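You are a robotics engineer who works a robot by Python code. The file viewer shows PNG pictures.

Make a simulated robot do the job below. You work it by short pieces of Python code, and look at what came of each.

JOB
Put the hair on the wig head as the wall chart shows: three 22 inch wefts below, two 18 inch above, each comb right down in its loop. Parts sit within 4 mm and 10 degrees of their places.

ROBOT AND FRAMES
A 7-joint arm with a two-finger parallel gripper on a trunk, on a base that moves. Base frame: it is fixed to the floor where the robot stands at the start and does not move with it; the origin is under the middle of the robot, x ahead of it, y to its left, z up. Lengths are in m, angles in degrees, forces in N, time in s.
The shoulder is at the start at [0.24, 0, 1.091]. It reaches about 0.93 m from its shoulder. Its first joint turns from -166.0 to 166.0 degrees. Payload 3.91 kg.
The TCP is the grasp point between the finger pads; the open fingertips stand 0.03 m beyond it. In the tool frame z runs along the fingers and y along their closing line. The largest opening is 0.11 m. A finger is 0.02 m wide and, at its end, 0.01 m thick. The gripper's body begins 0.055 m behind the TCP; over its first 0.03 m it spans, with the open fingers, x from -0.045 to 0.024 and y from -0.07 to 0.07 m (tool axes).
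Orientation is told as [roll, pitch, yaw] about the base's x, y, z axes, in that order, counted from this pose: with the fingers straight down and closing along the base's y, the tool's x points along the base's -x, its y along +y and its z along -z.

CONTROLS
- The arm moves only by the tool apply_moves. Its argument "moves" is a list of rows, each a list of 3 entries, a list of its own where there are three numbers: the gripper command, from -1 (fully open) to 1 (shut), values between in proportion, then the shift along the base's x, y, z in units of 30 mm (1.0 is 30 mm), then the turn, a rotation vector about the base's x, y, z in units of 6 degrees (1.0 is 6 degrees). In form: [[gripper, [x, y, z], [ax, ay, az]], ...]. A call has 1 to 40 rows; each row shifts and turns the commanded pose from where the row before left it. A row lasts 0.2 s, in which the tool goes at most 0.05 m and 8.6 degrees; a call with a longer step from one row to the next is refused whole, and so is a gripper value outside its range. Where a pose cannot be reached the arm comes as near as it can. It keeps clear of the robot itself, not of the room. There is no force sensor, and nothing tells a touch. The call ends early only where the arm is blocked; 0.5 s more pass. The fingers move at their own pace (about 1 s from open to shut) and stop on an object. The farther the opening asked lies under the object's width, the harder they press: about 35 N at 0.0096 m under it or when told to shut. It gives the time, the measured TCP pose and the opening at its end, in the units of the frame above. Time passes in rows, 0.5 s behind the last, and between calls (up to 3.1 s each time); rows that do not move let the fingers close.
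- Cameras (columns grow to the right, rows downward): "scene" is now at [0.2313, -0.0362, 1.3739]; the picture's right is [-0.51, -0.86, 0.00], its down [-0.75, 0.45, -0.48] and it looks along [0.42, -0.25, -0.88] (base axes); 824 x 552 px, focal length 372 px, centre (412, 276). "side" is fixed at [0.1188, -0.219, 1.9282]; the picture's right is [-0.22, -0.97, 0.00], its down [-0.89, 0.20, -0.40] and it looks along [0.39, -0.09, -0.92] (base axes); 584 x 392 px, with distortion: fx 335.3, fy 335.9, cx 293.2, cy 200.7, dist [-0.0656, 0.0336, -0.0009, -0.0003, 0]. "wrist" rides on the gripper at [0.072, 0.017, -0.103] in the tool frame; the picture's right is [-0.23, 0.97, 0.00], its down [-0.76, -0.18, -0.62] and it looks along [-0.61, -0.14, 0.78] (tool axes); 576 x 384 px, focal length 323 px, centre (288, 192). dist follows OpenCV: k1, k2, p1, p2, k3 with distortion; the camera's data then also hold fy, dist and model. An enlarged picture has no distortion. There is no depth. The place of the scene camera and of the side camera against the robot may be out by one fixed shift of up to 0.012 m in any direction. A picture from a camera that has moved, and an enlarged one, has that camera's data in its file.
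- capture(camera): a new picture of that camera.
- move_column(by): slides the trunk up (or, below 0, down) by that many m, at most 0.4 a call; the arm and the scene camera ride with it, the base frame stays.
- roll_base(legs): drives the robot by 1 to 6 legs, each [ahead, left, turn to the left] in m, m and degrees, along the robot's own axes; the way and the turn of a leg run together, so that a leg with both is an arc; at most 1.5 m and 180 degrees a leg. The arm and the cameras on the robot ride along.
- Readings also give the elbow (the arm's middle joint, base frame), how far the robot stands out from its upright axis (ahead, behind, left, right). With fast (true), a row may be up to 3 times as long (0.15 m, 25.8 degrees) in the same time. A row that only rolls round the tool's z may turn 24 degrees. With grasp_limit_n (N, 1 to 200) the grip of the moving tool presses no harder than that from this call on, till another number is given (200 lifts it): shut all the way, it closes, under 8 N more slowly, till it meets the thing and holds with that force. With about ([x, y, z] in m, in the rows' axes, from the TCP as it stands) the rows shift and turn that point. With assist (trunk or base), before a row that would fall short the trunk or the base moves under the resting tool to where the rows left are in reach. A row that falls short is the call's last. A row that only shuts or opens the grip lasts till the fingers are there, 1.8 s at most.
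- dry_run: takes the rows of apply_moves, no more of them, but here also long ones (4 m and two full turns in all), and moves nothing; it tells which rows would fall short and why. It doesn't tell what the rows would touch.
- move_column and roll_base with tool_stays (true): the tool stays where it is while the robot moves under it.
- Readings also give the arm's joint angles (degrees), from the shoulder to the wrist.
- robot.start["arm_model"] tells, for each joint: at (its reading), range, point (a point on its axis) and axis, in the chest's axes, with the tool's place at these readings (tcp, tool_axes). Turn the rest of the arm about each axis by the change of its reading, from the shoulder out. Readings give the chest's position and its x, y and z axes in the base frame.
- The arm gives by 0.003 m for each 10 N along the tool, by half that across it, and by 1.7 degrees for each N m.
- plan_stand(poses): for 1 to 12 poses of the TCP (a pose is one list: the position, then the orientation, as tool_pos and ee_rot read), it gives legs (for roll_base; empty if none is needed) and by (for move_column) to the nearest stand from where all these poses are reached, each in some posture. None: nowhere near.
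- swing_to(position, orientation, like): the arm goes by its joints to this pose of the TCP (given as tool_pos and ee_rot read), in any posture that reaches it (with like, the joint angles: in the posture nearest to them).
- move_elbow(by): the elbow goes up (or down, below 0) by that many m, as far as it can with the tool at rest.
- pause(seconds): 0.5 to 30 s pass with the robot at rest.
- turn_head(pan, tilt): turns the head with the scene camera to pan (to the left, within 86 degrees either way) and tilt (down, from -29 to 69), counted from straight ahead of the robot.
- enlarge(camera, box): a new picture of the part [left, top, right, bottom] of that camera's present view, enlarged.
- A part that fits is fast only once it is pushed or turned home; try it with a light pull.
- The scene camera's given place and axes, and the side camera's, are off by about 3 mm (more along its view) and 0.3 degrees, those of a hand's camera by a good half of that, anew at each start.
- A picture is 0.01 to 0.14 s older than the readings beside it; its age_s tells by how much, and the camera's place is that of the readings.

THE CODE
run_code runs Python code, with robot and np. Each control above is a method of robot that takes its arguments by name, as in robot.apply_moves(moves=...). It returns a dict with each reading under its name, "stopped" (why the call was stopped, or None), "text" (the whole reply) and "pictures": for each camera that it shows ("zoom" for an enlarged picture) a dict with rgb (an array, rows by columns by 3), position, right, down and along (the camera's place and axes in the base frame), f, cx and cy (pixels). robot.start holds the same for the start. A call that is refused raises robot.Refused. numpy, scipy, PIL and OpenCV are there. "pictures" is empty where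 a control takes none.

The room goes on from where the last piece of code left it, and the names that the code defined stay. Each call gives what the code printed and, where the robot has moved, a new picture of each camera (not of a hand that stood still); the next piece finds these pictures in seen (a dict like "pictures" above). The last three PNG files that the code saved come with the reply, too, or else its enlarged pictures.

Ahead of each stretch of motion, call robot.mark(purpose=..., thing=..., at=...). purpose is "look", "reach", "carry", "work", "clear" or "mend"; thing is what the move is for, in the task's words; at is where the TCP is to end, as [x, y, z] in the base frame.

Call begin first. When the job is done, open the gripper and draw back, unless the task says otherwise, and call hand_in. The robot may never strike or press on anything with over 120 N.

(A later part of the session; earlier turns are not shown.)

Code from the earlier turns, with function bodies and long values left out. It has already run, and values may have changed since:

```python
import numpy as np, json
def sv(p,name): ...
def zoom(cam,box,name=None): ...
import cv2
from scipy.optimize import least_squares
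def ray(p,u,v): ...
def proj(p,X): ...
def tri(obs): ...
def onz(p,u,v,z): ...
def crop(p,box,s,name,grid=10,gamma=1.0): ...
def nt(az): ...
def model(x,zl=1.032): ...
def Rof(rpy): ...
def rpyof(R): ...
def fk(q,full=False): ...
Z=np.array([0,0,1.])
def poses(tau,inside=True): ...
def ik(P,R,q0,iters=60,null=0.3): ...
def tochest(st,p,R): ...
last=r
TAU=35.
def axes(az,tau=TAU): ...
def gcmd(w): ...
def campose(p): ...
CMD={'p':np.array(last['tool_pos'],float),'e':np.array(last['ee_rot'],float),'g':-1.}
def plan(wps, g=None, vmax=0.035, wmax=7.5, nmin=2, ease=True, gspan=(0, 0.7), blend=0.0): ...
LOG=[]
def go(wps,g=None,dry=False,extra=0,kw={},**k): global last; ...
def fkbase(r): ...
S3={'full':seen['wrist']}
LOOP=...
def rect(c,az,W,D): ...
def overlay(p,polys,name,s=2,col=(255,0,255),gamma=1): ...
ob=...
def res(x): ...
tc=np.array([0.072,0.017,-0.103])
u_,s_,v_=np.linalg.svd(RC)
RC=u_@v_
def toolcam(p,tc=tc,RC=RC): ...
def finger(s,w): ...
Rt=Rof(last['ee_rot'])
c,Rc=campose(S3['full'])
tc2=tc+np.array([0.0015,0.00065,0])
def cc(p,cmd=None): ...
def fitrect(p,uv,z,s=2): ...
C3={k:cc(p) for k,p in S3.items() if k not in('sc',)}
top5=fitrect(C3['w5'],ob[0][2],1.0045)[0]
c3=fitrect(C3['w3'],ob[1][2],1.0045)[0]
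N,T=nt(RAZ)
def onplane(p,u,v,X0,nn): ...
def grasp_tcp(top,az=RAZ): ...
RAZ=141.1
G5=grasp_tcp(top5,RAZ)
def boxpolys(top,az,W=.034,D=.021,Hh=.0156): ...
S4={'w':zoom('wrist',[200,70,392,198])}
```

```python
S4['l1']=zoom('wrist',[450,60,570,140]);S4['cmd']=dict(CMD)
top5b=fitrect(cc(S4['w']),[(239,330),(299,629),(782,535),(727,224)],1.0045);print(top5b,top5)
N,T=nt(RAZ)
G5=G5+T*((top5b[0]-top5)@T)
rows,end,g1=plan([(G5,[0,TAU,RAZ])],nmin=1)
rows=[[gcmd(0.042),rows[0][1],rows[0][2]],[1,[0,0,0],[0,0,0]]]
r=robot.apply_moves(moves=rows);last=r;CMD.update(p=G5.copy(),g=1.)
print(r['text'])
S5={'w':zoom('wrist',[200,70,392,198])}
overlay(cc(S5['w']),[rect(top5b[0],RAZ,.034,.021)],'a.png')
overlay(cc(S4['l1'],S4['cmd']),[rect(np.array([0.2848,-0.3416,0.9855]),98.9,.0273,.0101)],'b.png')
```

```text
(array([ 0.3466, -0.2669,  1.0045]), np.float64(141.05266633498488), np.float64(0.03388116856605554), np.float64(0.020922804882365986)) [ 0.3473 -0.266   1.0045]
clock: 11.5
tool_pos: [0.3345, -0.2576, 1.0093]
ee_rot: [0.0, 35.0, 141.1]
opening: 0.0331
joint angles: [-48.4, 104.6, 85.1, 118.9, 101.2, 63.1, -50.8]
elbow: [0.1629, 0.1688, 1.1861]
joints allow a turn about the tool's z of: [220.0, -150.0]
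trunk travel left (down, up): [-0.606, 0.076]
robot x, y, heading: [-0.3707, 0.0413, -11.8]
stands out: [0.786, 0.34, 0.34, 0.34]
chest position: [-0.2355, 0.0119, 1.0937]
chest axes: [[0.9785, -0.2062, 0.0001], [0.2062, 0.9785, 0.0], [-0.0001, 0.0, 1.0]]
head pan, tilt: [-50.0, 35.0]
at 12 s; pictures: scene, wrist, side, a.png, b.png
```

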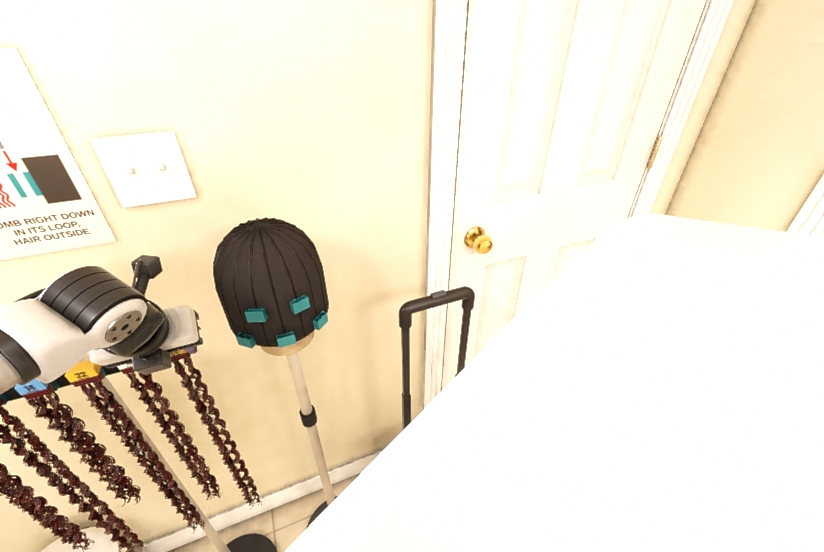

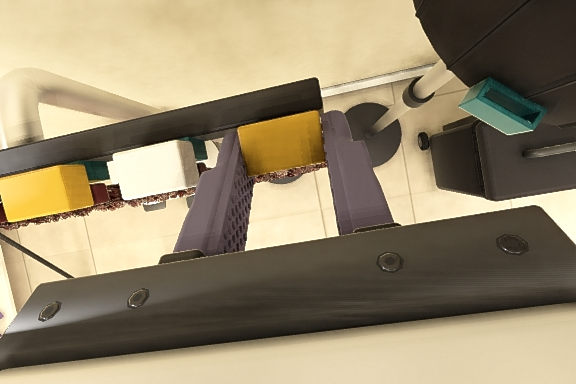

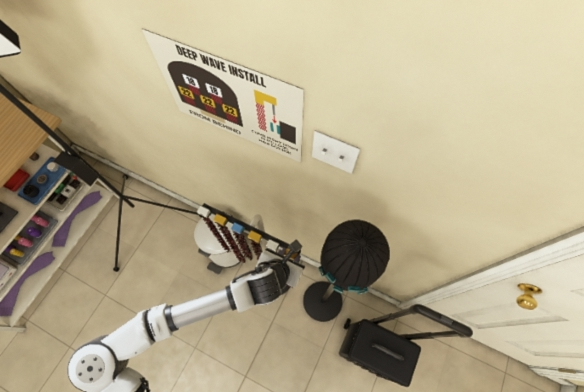

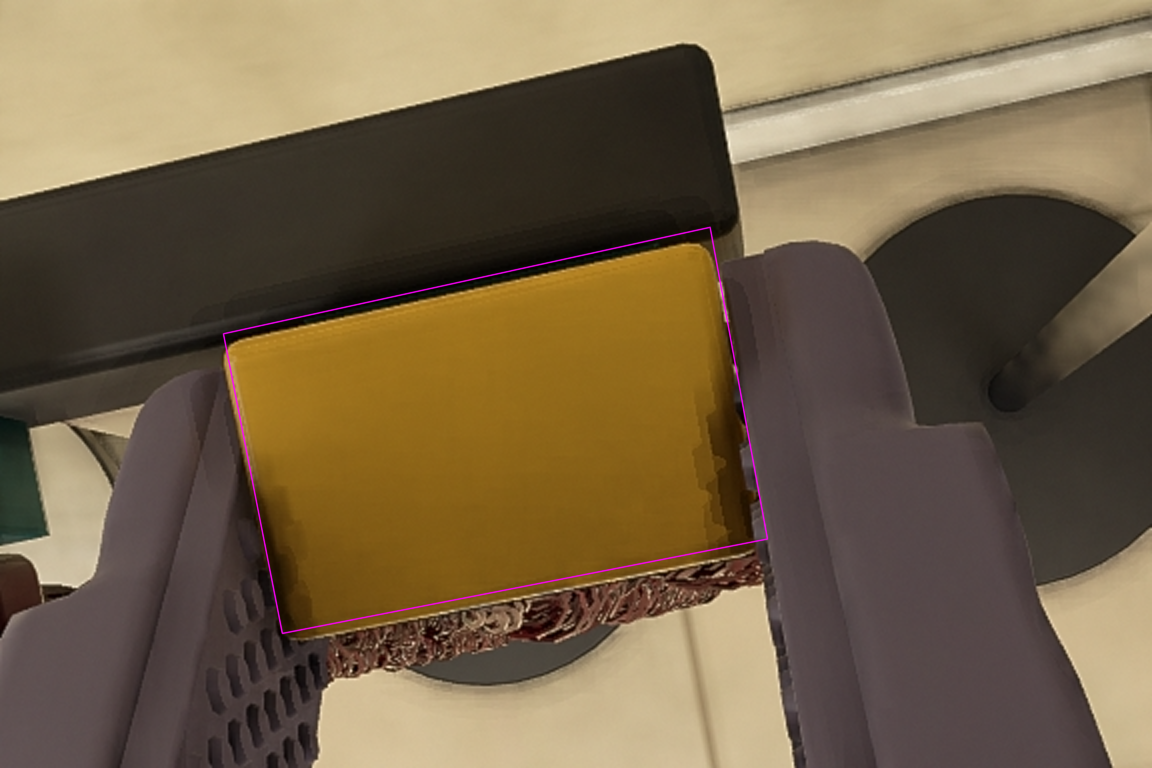

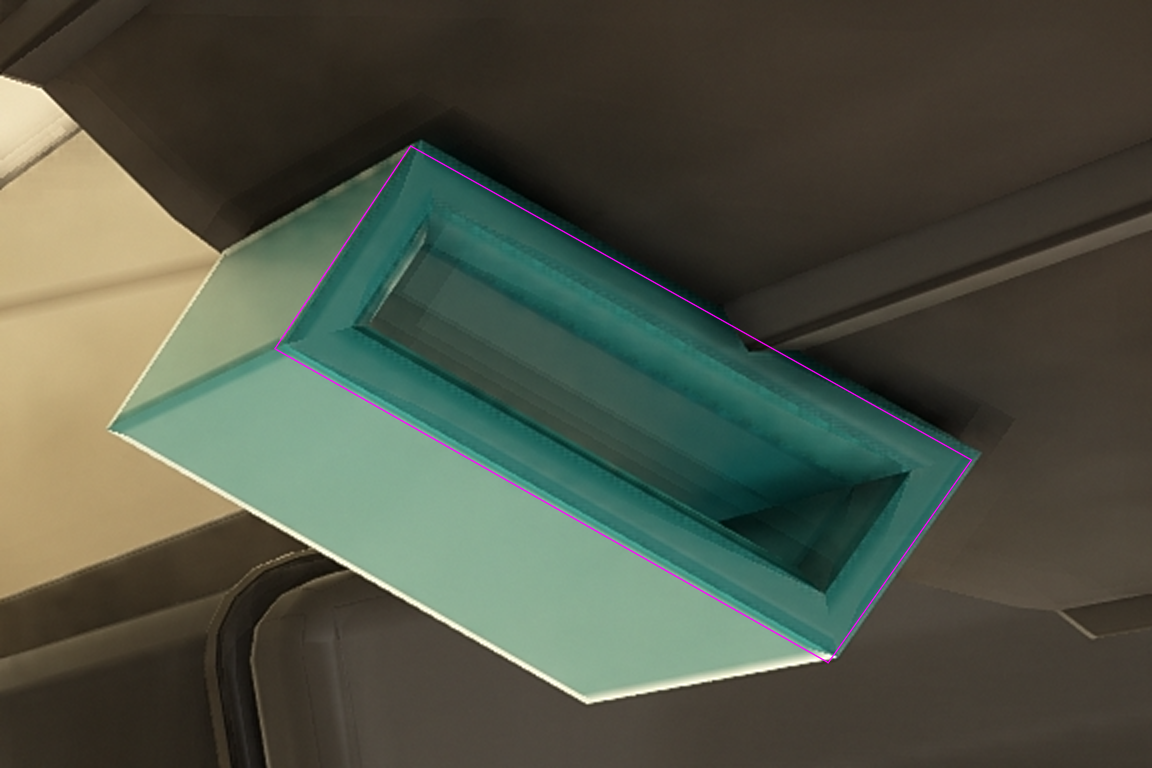

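```python
N,T=nt(RAZ)
robot.mark(purpose='carry',thing='22 inch weft',at=[0.192,-0.436,1.006])
r=go([(G5+0.036*Z,[0,TAU,RAZ]),(G5+0.038*Z+0.03*N,[0,TAU,RAZ])],vmax=0.012,blend=0.008)
S6={'w':zoom('wrist',[200,30,392,158]),'w2':zoom('wrist',[200,70,392,198]),'cmd':dict(CMD)}
overlay(cc(S6['w']),[rect(top5b[0]+CMD['p']-G5,RAZ,.034,.021),rect(top5b[0]-0.016*Z-0.0084*N,RAZ,.0272,.0101)],'a.png')
S6['s']=zoom('scene',[110,300,248,392],'b.png')
```

```text
9 rows; t 13.6 stopped None | pos [0.3113, -0.2375, 1.0482] err mm [-0.3  1.1  0.8] rot [0.0, 34.8, 141.2] open 0.0331 q [-53.0, 107.0, 78.8, 122.5, 95.6, 65.7, -49.8] chest [-0.2354, 0.0119, 1.0936]
at 14 s; pictures: scene, wrist, side, a.png, b.png
```

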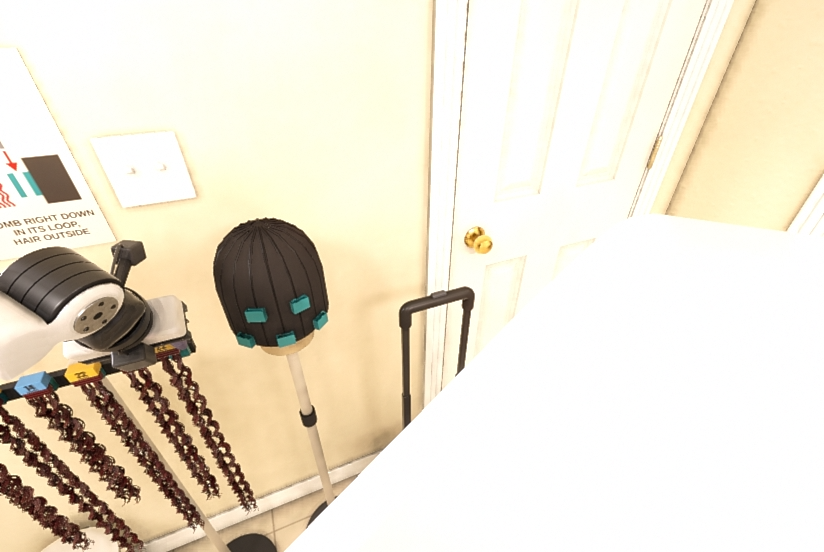

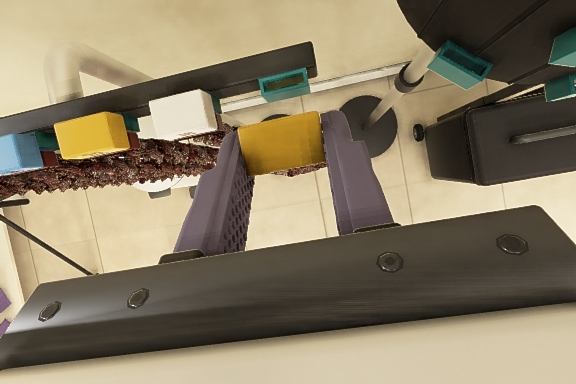

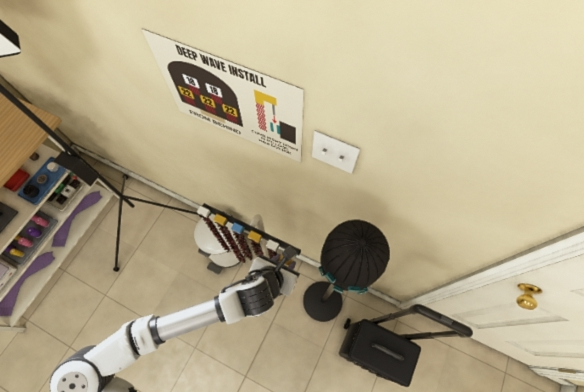

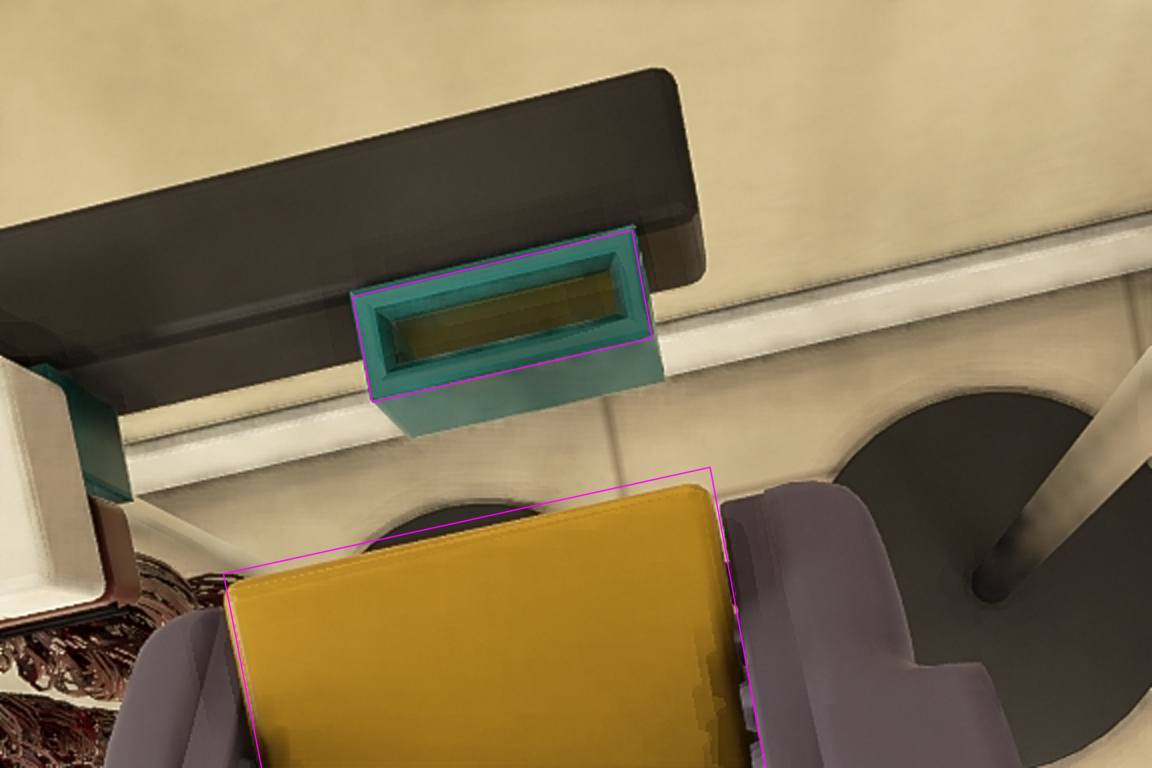

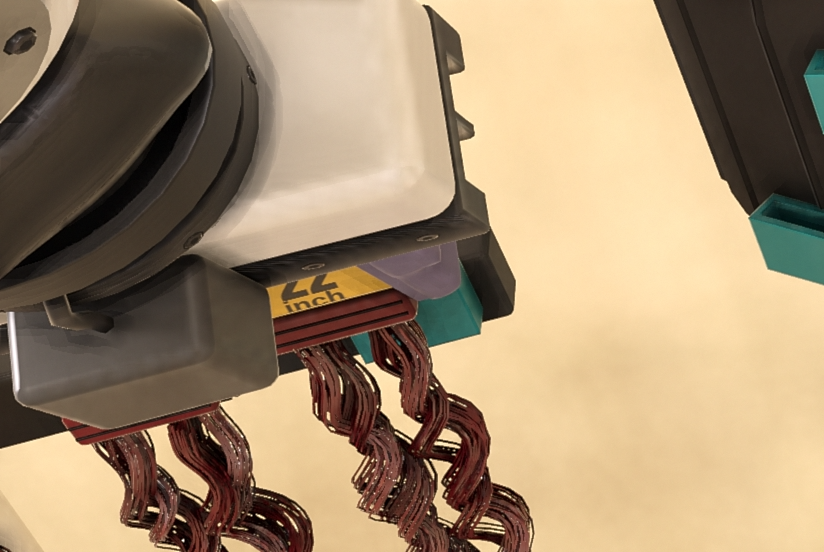

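```python
AX=np.array([0.2995,-0.4345,0])
LC={k:(c+np.array([-0.0056,-0.0002,-0.0002]),az-0.3) for k,(c,az) in LOOP.items()}
def seat_tcp(c,az,dr=0.0,dt=0.0):
    N,T=nt(az); return grasp_tcp(c+0.016*Z+(0.0084+dr)*N+dt*T,az)
def pol(az,r,z): return AX+r*nt(az)[0]+z*Z
c,az=LC['L3'];N,T=nt(az)
so=seat_tcp(c,az)+0.028*Z+0.025*N
robot.mark(purpose='carry',thing='22 inch weft',at=seat_tcp(c,az).tolist())
r=go([(pol(140,0.195,1.042),[0,TAU,160]),(so,[0,TAU,az])],vmax=0.025,blend=0.07)
S7={'w':zoom('wrist',[200,30,392,158]),'full':seen['wrist'],'cmd':dict(CMD)}
overlay(cc(S7['w']),[rect(c,az,.0272,.0101)],'a.png')
S7['s']=zoom('scene',[270,270,408,362],'b.png')
```

```text
15 rows; t 16.9 stopped None | pos [0.1587, -0.4405, 1.035] err mm [ 0.7 -0.8  0.6] rot [-0.3, 34.6, -178.4] open 0.0331 q [-0.2, 111.6, 89.0, 107.5, 99.1, 102.1, -118.4] chest [-0.2354, 0.0119, 1.0932]
at 18 s; pictures: scene, wrist, side, a.png, b.png
```

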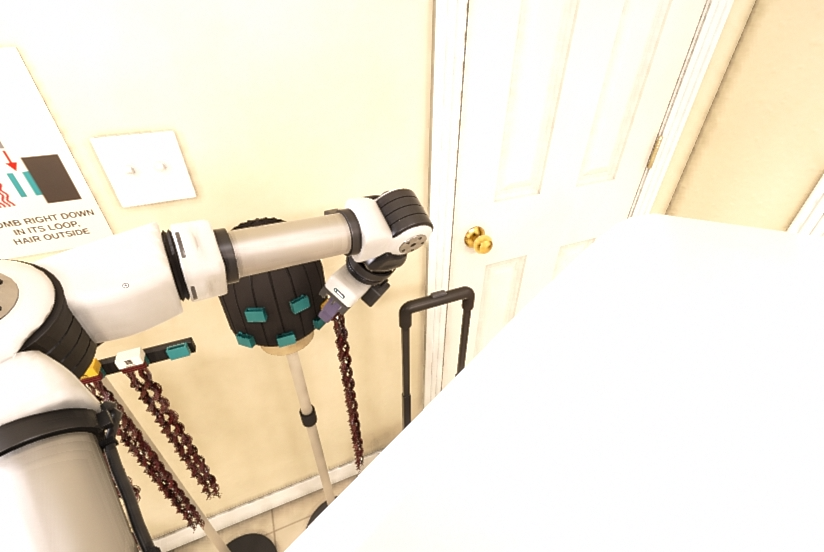

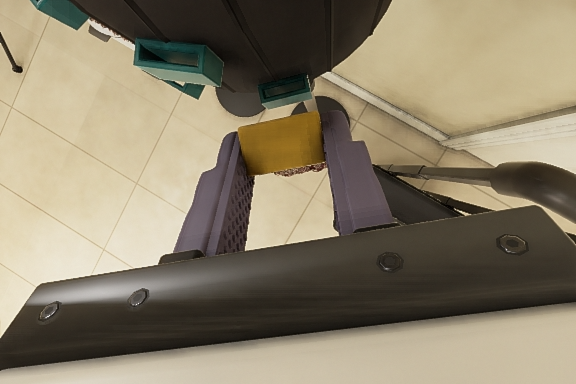

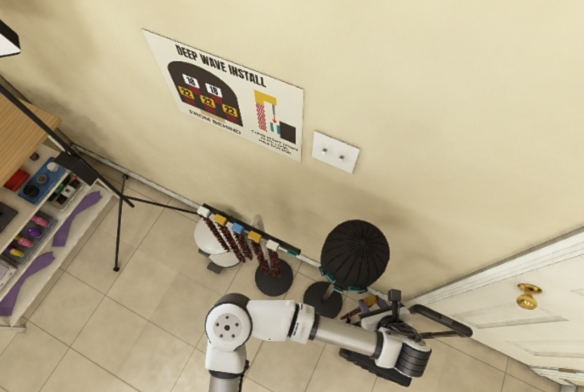

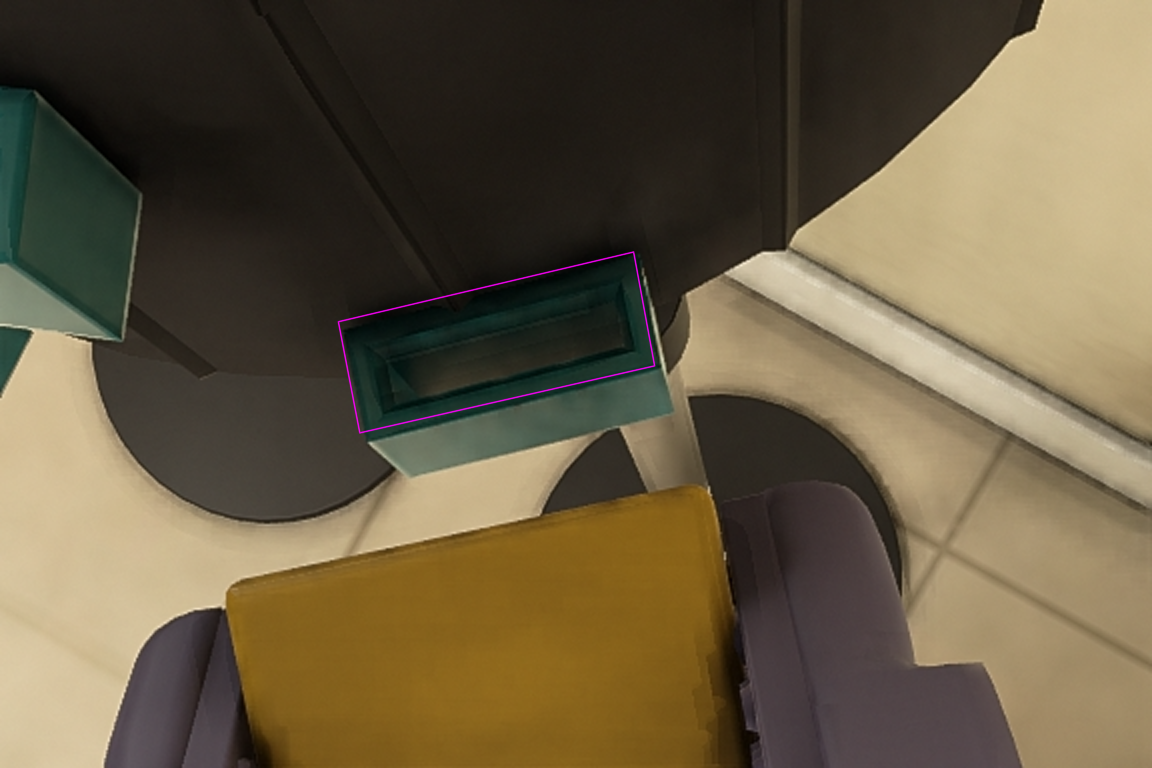

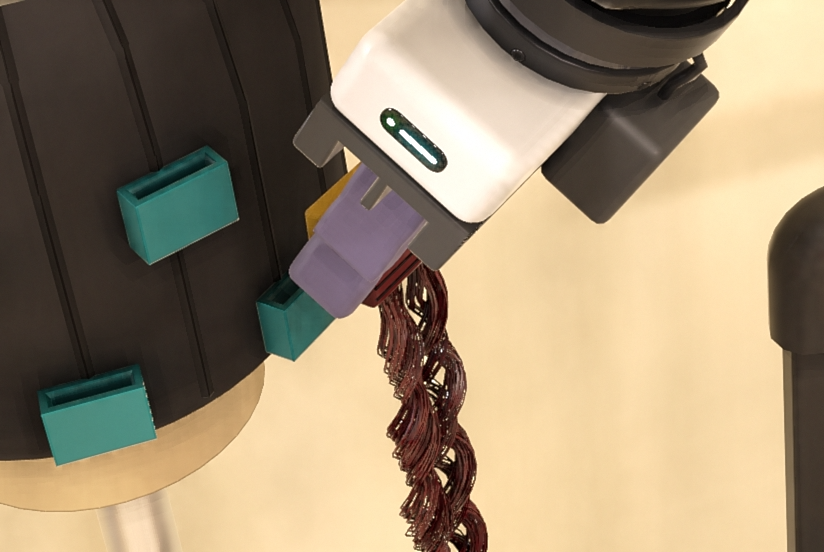

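```python
p=cc(S7['w'])
m3=fitrect(p,[(345,327),(366,440),(662,366),(640,253)],0.9855);print(m3,LC['L3'])
S7['u']=zoom('wrist',[110,10,254,106]);
overlay(cc(S7['u']),[rect(*LC['U2'],.0272,.0101),rect(*LC['L2'],.0272,.0101)],'a.png',gamma=0.7)
c=m3[0];az=182.1
seat=seat_tcp(c,az,dr=-0.0007)
r=go([(seat+0.025*Z,[0,TAU,az])],vmax=0.012,extra=1)
S8={'u':zoom('wrist',[100,50,244,146]),'w':zoom('wrist',[200,70,392,198]),'cmd':dict(CMD)}
overlay(cc(S8['u']),[rect(*LC['U2'],.0272,.0101),rect(*LC['L2'],.0272,.0101)],'b.png',gamma=0.7)
S8['s']=zoom('scene',[270,270,408,362],'c.png')
```

```text
(array([ 0.2059, -0.4385,  0.9855]), np.float64(183.1146899688671), np.float64(0.02731805928773818), np.float64(0.010149951070651394)) (array([ 0.2064, -0.4379,  0.9855]), 182.1)
5 rows; t 19.1 stopped None | pos [0.1818, -0.4389, 1.0322] err mm [-1.5  0.4  0.8] rot [0.0, 35.2, -178.2] open 0.0331 q [-1.8, 111.2, 90.0, 106.1, 101.1, 100.2, -115.7] chest [-0.2354, 0.0119, 1.0932]
at 20 s; pictures: scene, wrist, side, a.png, b.png, c.png
```

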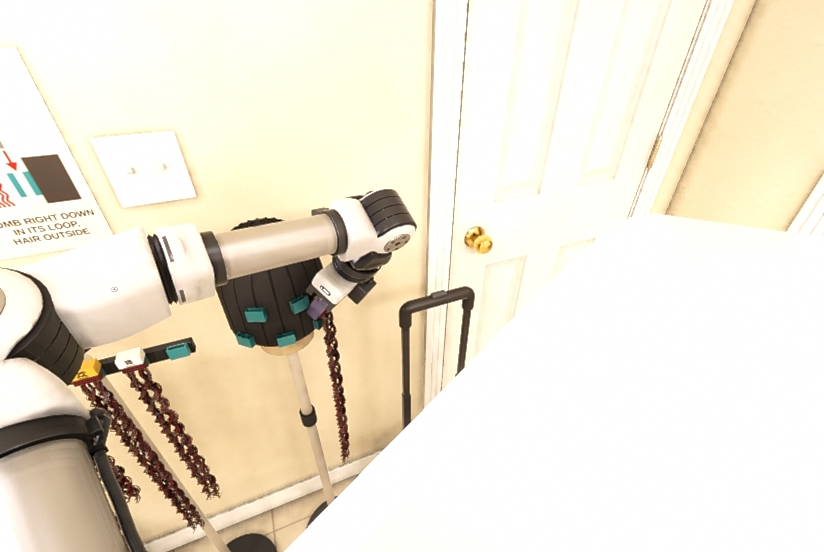

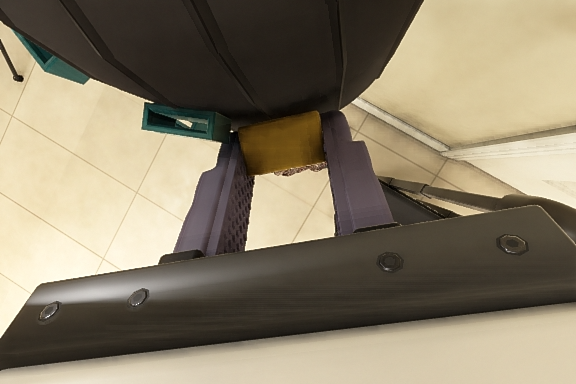

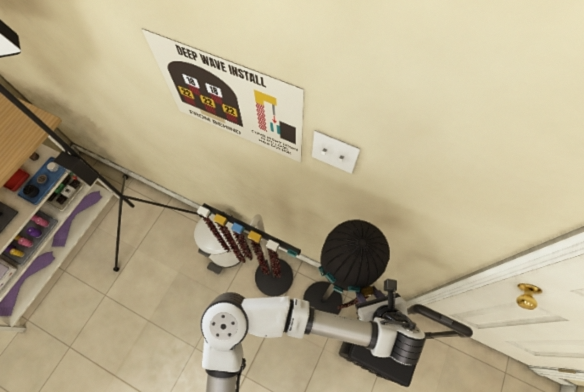

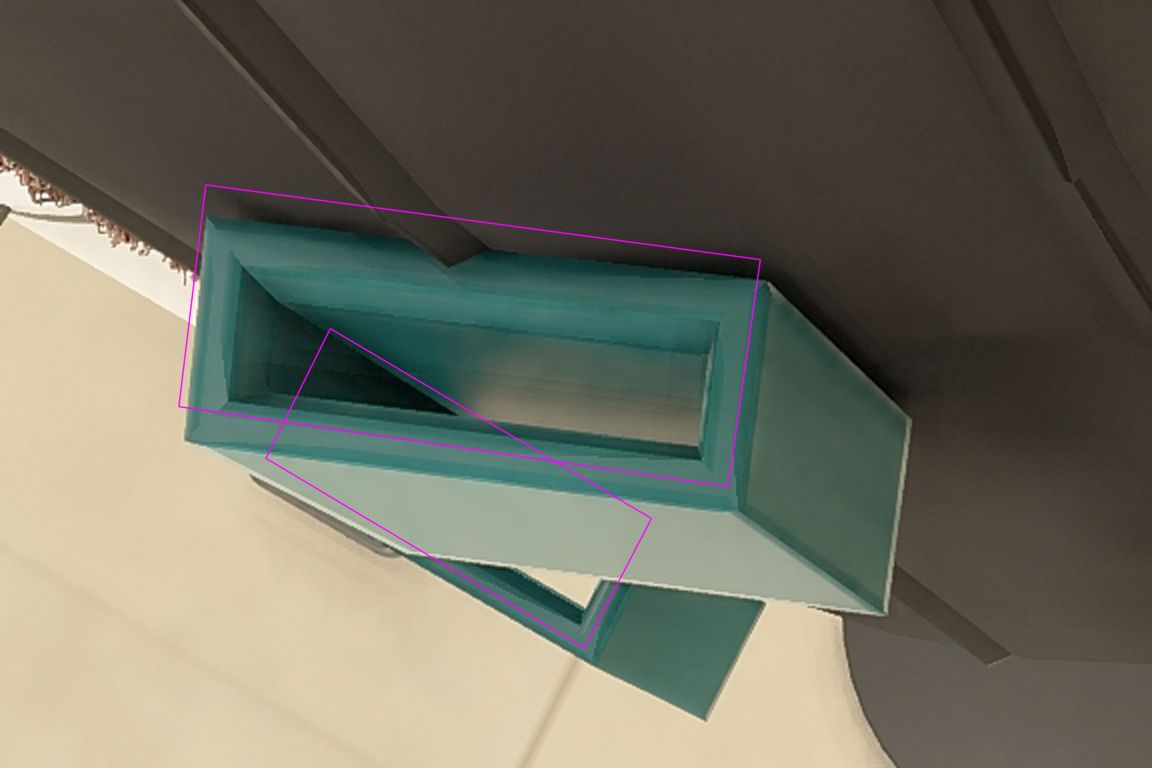

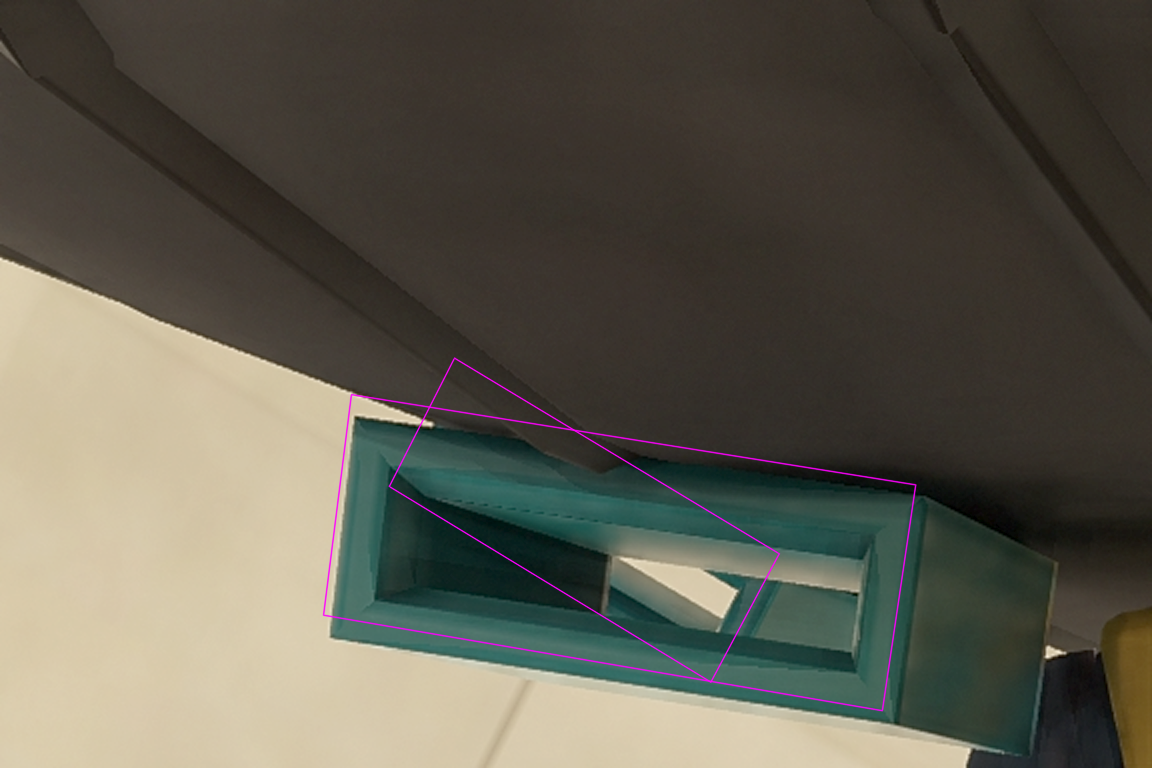

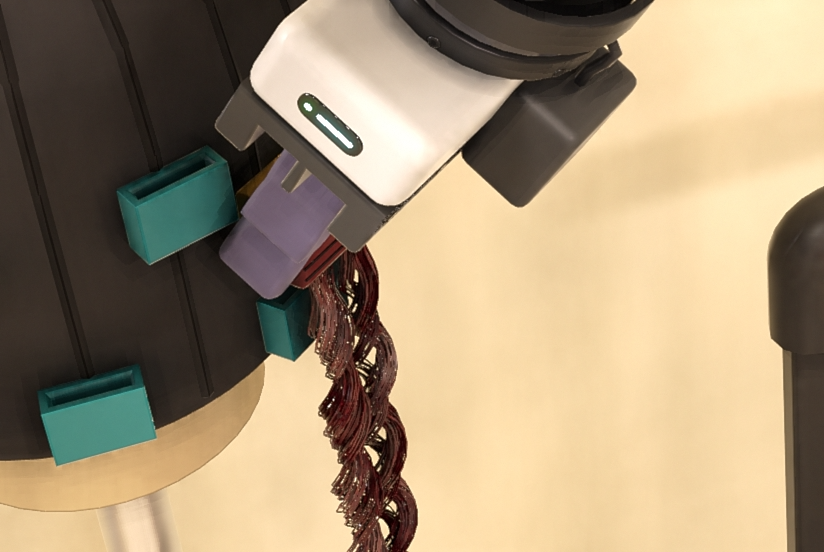

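```python
az=182.8
seat=seat_tcp(c,az,dr=-0.0010)
r=go([(seat+0.010*Z,[0,TAU,az])],vmax=0.005,extra=1)
S9={'u':zoom('wrist',[70,60,214,156]),'w':zoom('wrist',[200,70,392,198]),'cmd':dict(CMD)}
overlay(cc(S9['u']),[rect(*LC['U2'],.0272,.0101),rect(*LC['L2'],.0272,.0101)],'a.png',gamma=0.7)
def inhand(p,name,W=.034):
    N,T,a,n=axes(CMD['e'][2]);top=CMD['p']+0.0078*Z-0.005*n+0.019*a
    overlay(cc(p),[rect(top,CMD['e'][2],W,.021)],name)
inhand(S9['w'],'b.png')
S9['s']=zoom('scene',[270,270,408,362],'c.png')
```

```text
7 rows; t 21.5 stopped None | pos [0.1832, -0.4404, 1.0185] err mm [-0.4 -0.8  2.1] rot [-0.1, 35.1, -177.2] open 0.0331 q [-1.2, 110.2, 91.5, 106.1, 101.8, 100.0, -117.3] chest [-0.2355, 0.0119, 1.0932]
at 22 s; pictures: scene, wrist, side, a.png, b.png, c.png
```

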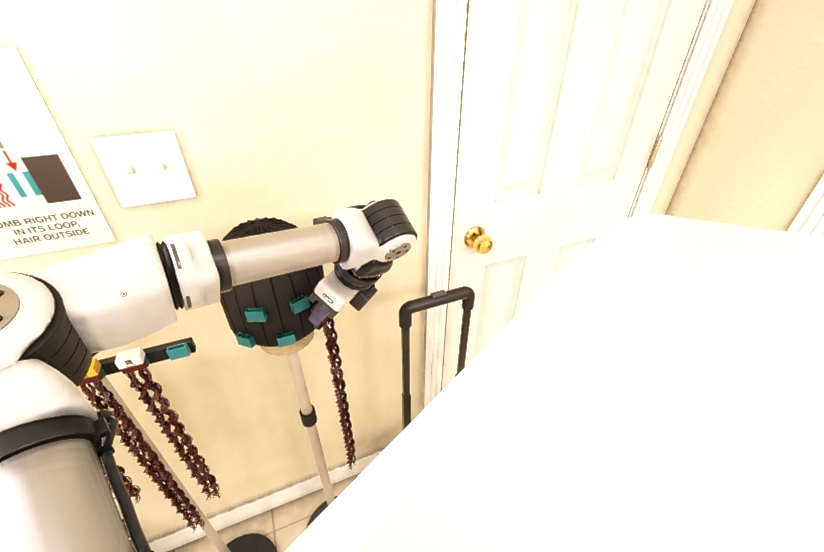

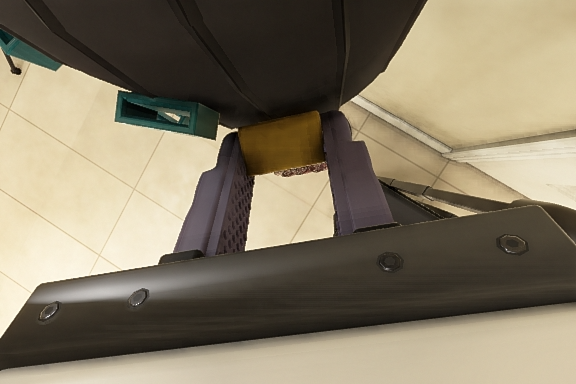

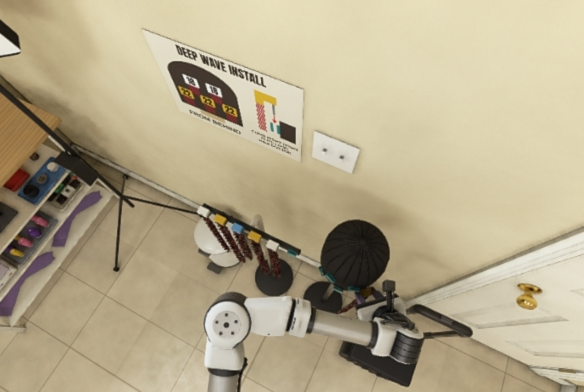

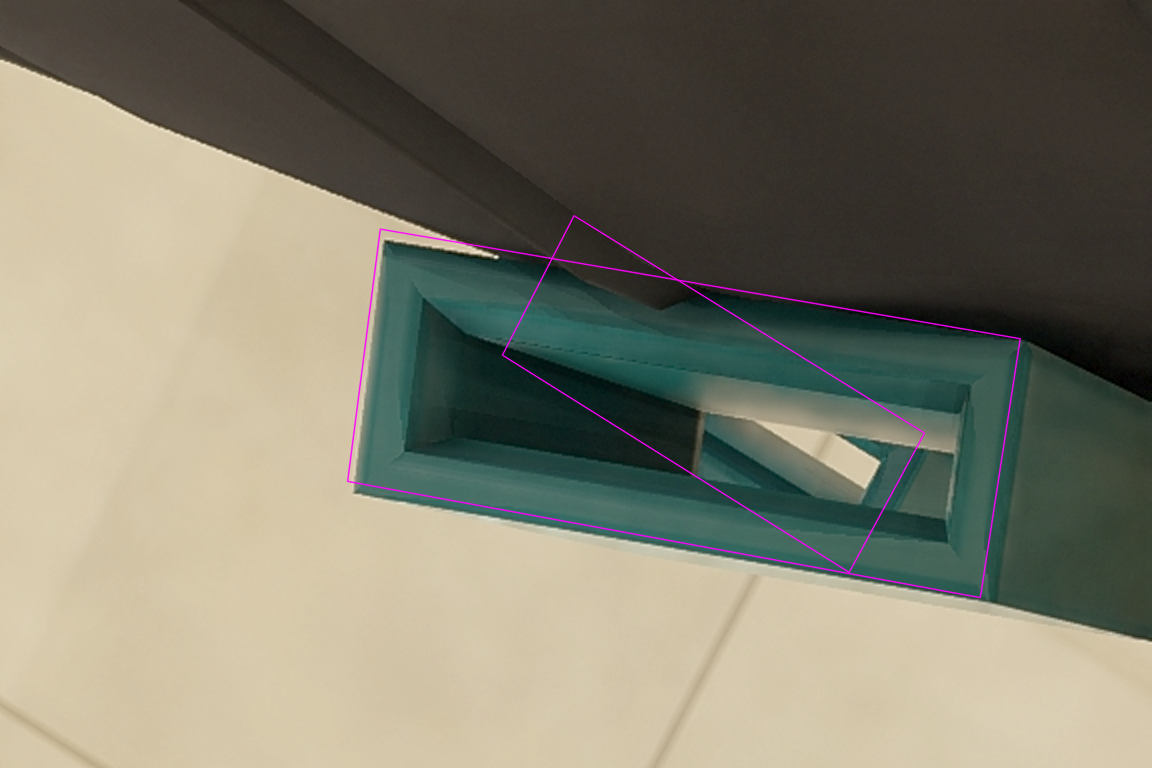

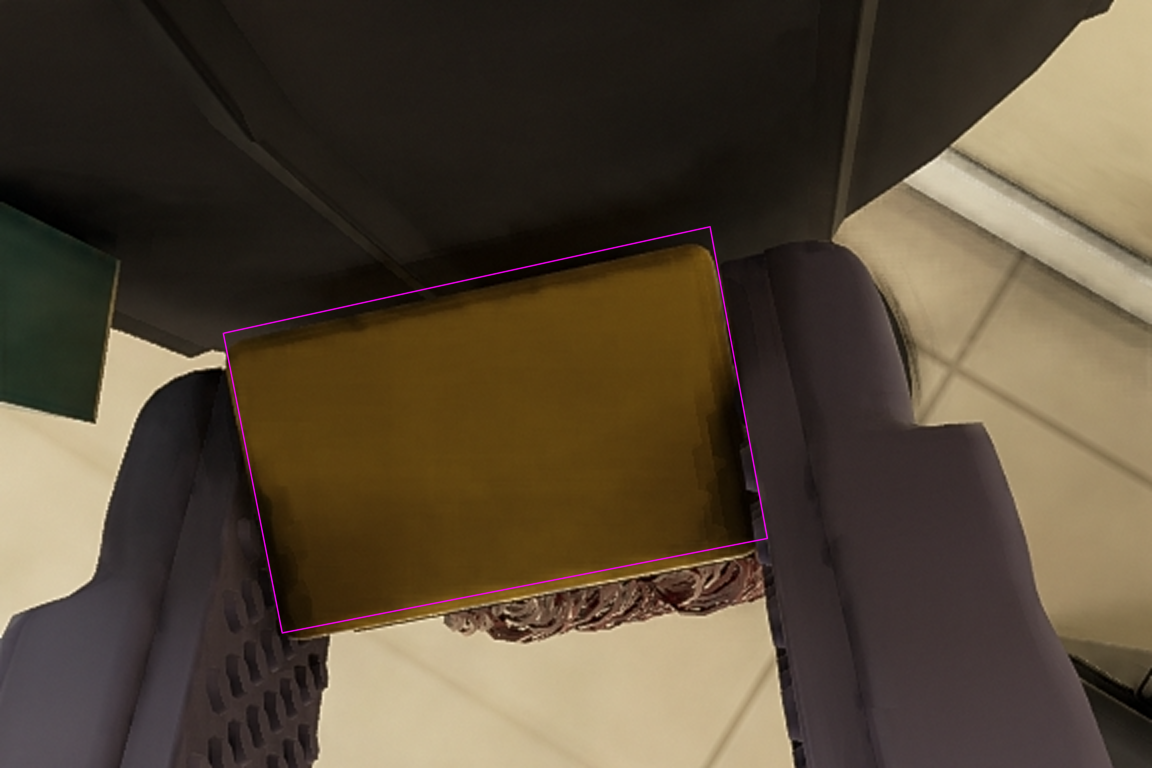

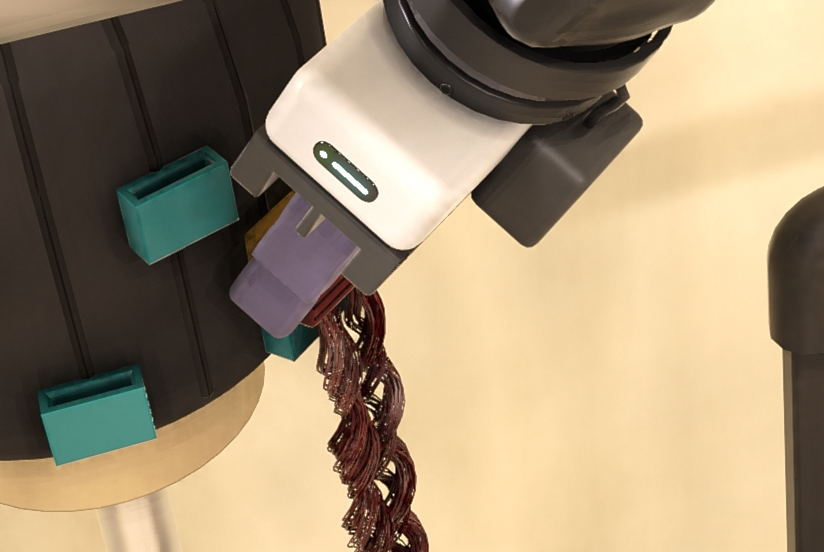

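```python
robot.mark(purpose='work',thing='22 inch weft: comb right down in its loop',at=seat.tolist())
r=go([(seat-0.002*Z,[0,TAU,az])],vmax=0.005,extra=1)
S10={'u':zoom('wrist',[60,50,204,146]),'w':zoom('wrist',[200,70,392,198]),'cmd':dict(CMD)}
overlay(cc(S10['u']),[rect(*LC['U2'],.0272,.0101)],'a.png',gamma=0.7)
inhand(S10['w'],'b.png')
S10['s']=zoom('scene',[270,270,408,362],'c.png')
for cmd,r_ in LOG[-4:]: print(cmd['p'],(fkbase(r_)[0]-cmd['p'])*1000,rpyof(fkbase(r_)[1]))
```

```text
5 rows; t 22.7 stopped None | pos [0.1829, -0.4396, 1.0048] err mm [-0.7 -0.   0.4] rot [0.0, 35.1, -177.2] open 0.0331 q [-1.1, 109.4, 92.5, 106.5, 102.7, 99.3, -118.1] chest [-0.2356, 0.0119, 1.0932]
[ 0.158  -0.4397  1.0344] [-0.6514  1.0378  1.4933] [  -0.2582   34.6587 -178.2629]
[ 0.1833 -0.4393  1.0314] [-1.2797  1.0687  0.6741] [   0.0994   35.2353 -178.1671]
[ 0.1836 -0.4396  1.0164] [-1.5024  1.0789  1.0318] [  -0.1429   35.102  -177.254 ]
[ 0.1836 -0.4396  1.0044] [-1.2422  0.8894  1.7732] [   0.0457   35.0302 -177.0924]
at 23 s; pictures: scene, wrist, side, a.png, b.png, c.png
```

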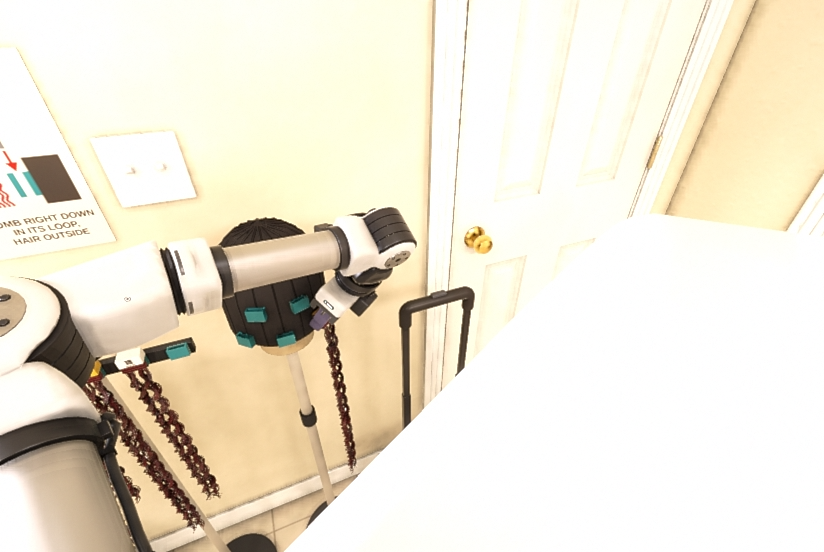

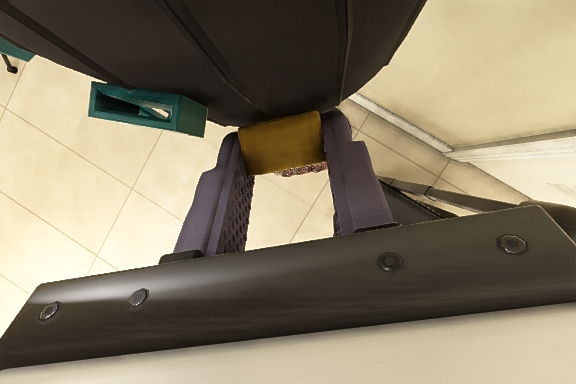

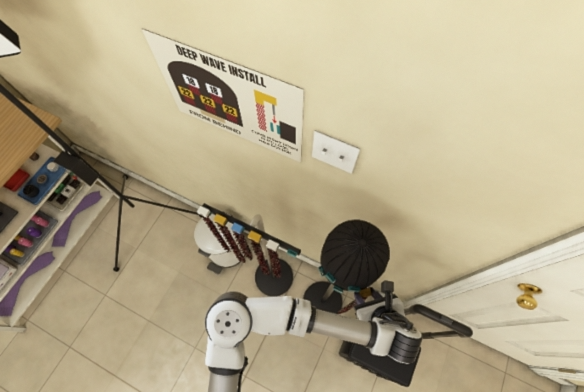

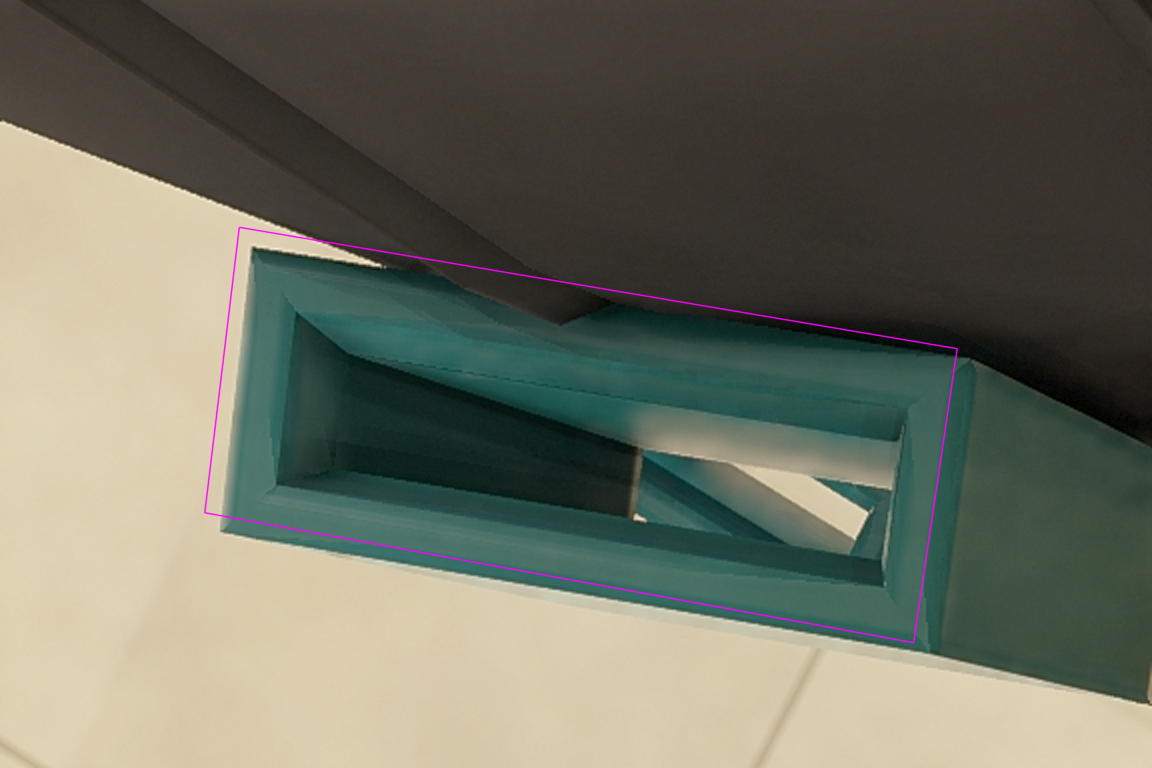

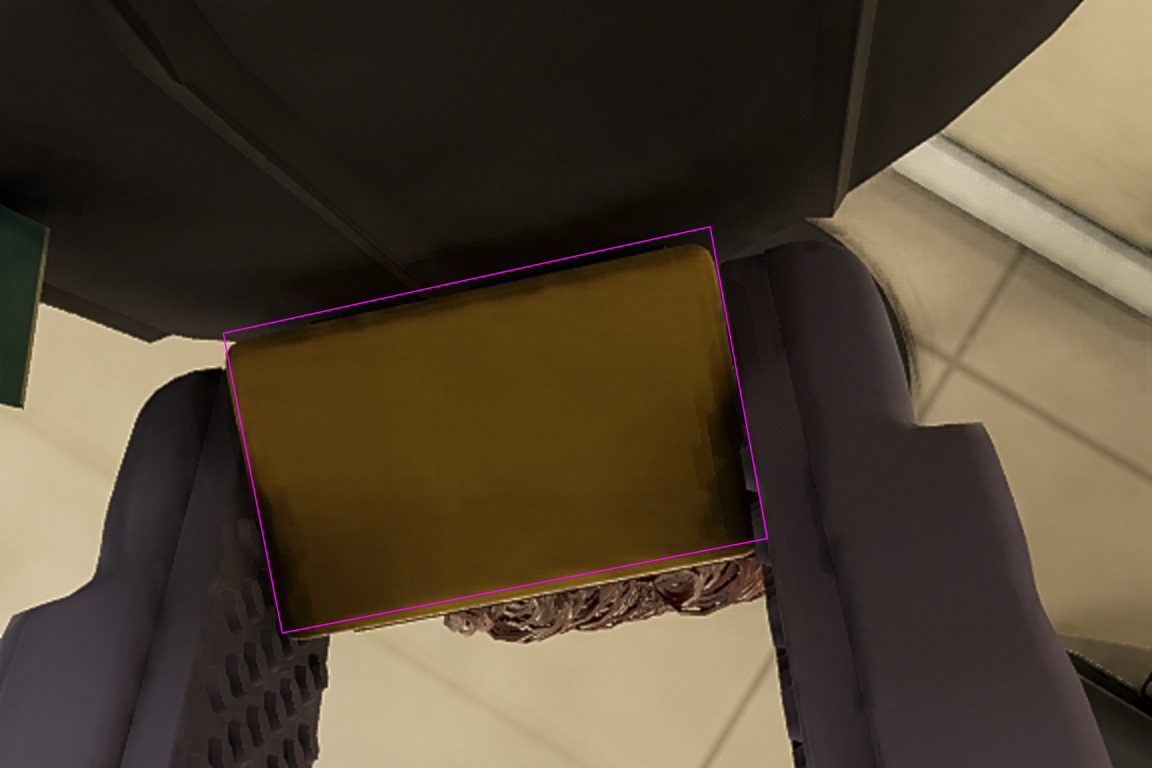

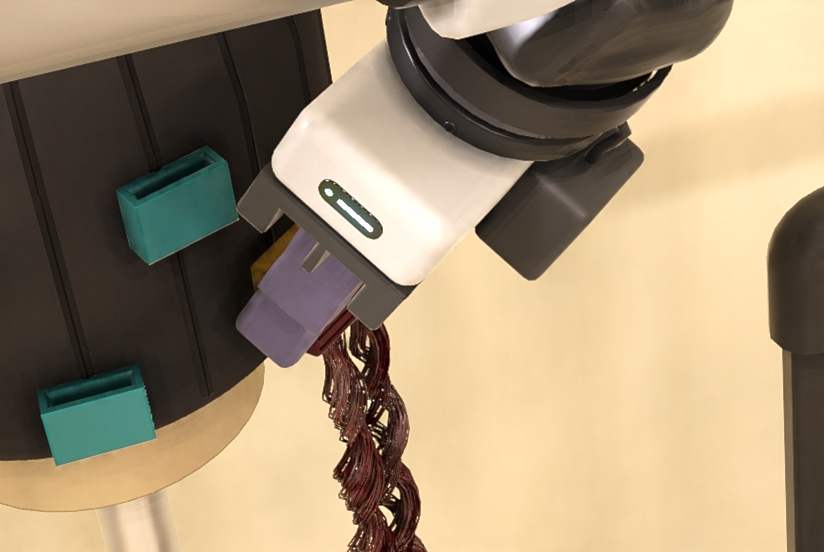

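```python
def flowpose(p0,cmd0,p1,cmd1,pts):
    # hand's displacement (beyond the commanded one) from tracked world points
    c0=cc(p0,cmd0);c1=cc(p1,cmd1)
    g0=cv2.cvtColor(p0['rgb'],cv2.COLOR_RGB2GRAY);g1=cv2.cvtColor(p1['rgb'],cv2.COLOR_RGB2GRAY)
    g0=cv2.normalize(g0,None,0,255,cv2.NORM_MINMAX);g1=cv2.normalize(g1,None,0,255,cv2.NORM_MINMAX)
    u0=proj(c0,pts).astype(np.float32);u1=proj(c1,pts).astype(np.float32)
    v,st,_=cv2.calcOpticalFlowPyrLK(g0,g1,u0.copy(),u1.copy(),winSize=(41,41),maxLevel=2,flags=cv2.OPTFLOW_USE_INITIAL_FLOW)
    f=least_squares(lambda d:(proj(c1,pts-d)-v).ravel(),np.zeros(3),x_scale=1e-3)
    return (f.x*1000).round(2),(v-u1).round(1).tolist()
U2p=rect(*LC['U2'],.0272,.0101)
r=go([(seat-0.005*Z,[0,TAU,az])],vmax=0.005,extra=1)
S11={'u':zoom('wrist',[60,50,204,146]),'w':zoom('wrist',[200,70,392,198]),'cmd':dict(CMD)}
print(flowpose(S9['u'],S9['cmd'],S10['u'],S10['cmd'],U2p))
print(flowpose(S10['u'],S10['cmd'],S11['u'],S11['cmd'],U2p))
print((fkbase(r)[0]-CMD['p'])*1000,rpyof(fkbase(r)[1]))
overlay(cc(S11['u']),[U2p],'a.png',gamma=0.7)
inhand(S11['w'],'b.png')
S11['s']=zoom('scene',[270,270,408,362],'c.png')
```

```text
3 rows; t 23.3 stopped None | pos [0.1825, -0.4394, 1.0047] err mm [-1.1  0.2  3.3] rot [0.0, 35.3, -177.1] open 0.0331 q [-1.0, 109.3, 92.7, 106.5, 102.9, 99.4, -118.2] chest [-0.2345, 0.0112, 1.0938]
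(array([0.18, 0.09, 0.38]), [[5.900000095367432, 3.299999952316284], [5.400000095367432, 3.9000000953674316], [4.199999809265137, 3.0999999046325684], [3.9000000953674316, 3.299999952316284]])
(array([-0.27,  0.11,  2.39]), [[26.799999237060547, 5.400000095367432], [26.600000381469727, 1.2999999523162842], [18.0, 0.20000000298023224], [17.799999237060547, 4.0]])
[0.1919 0.2936 4.2679] [  -0.0835   35.2224 -177.0949]
at 23 s; pictures: scene, wrist, side, a.png, b.png, c.png
```

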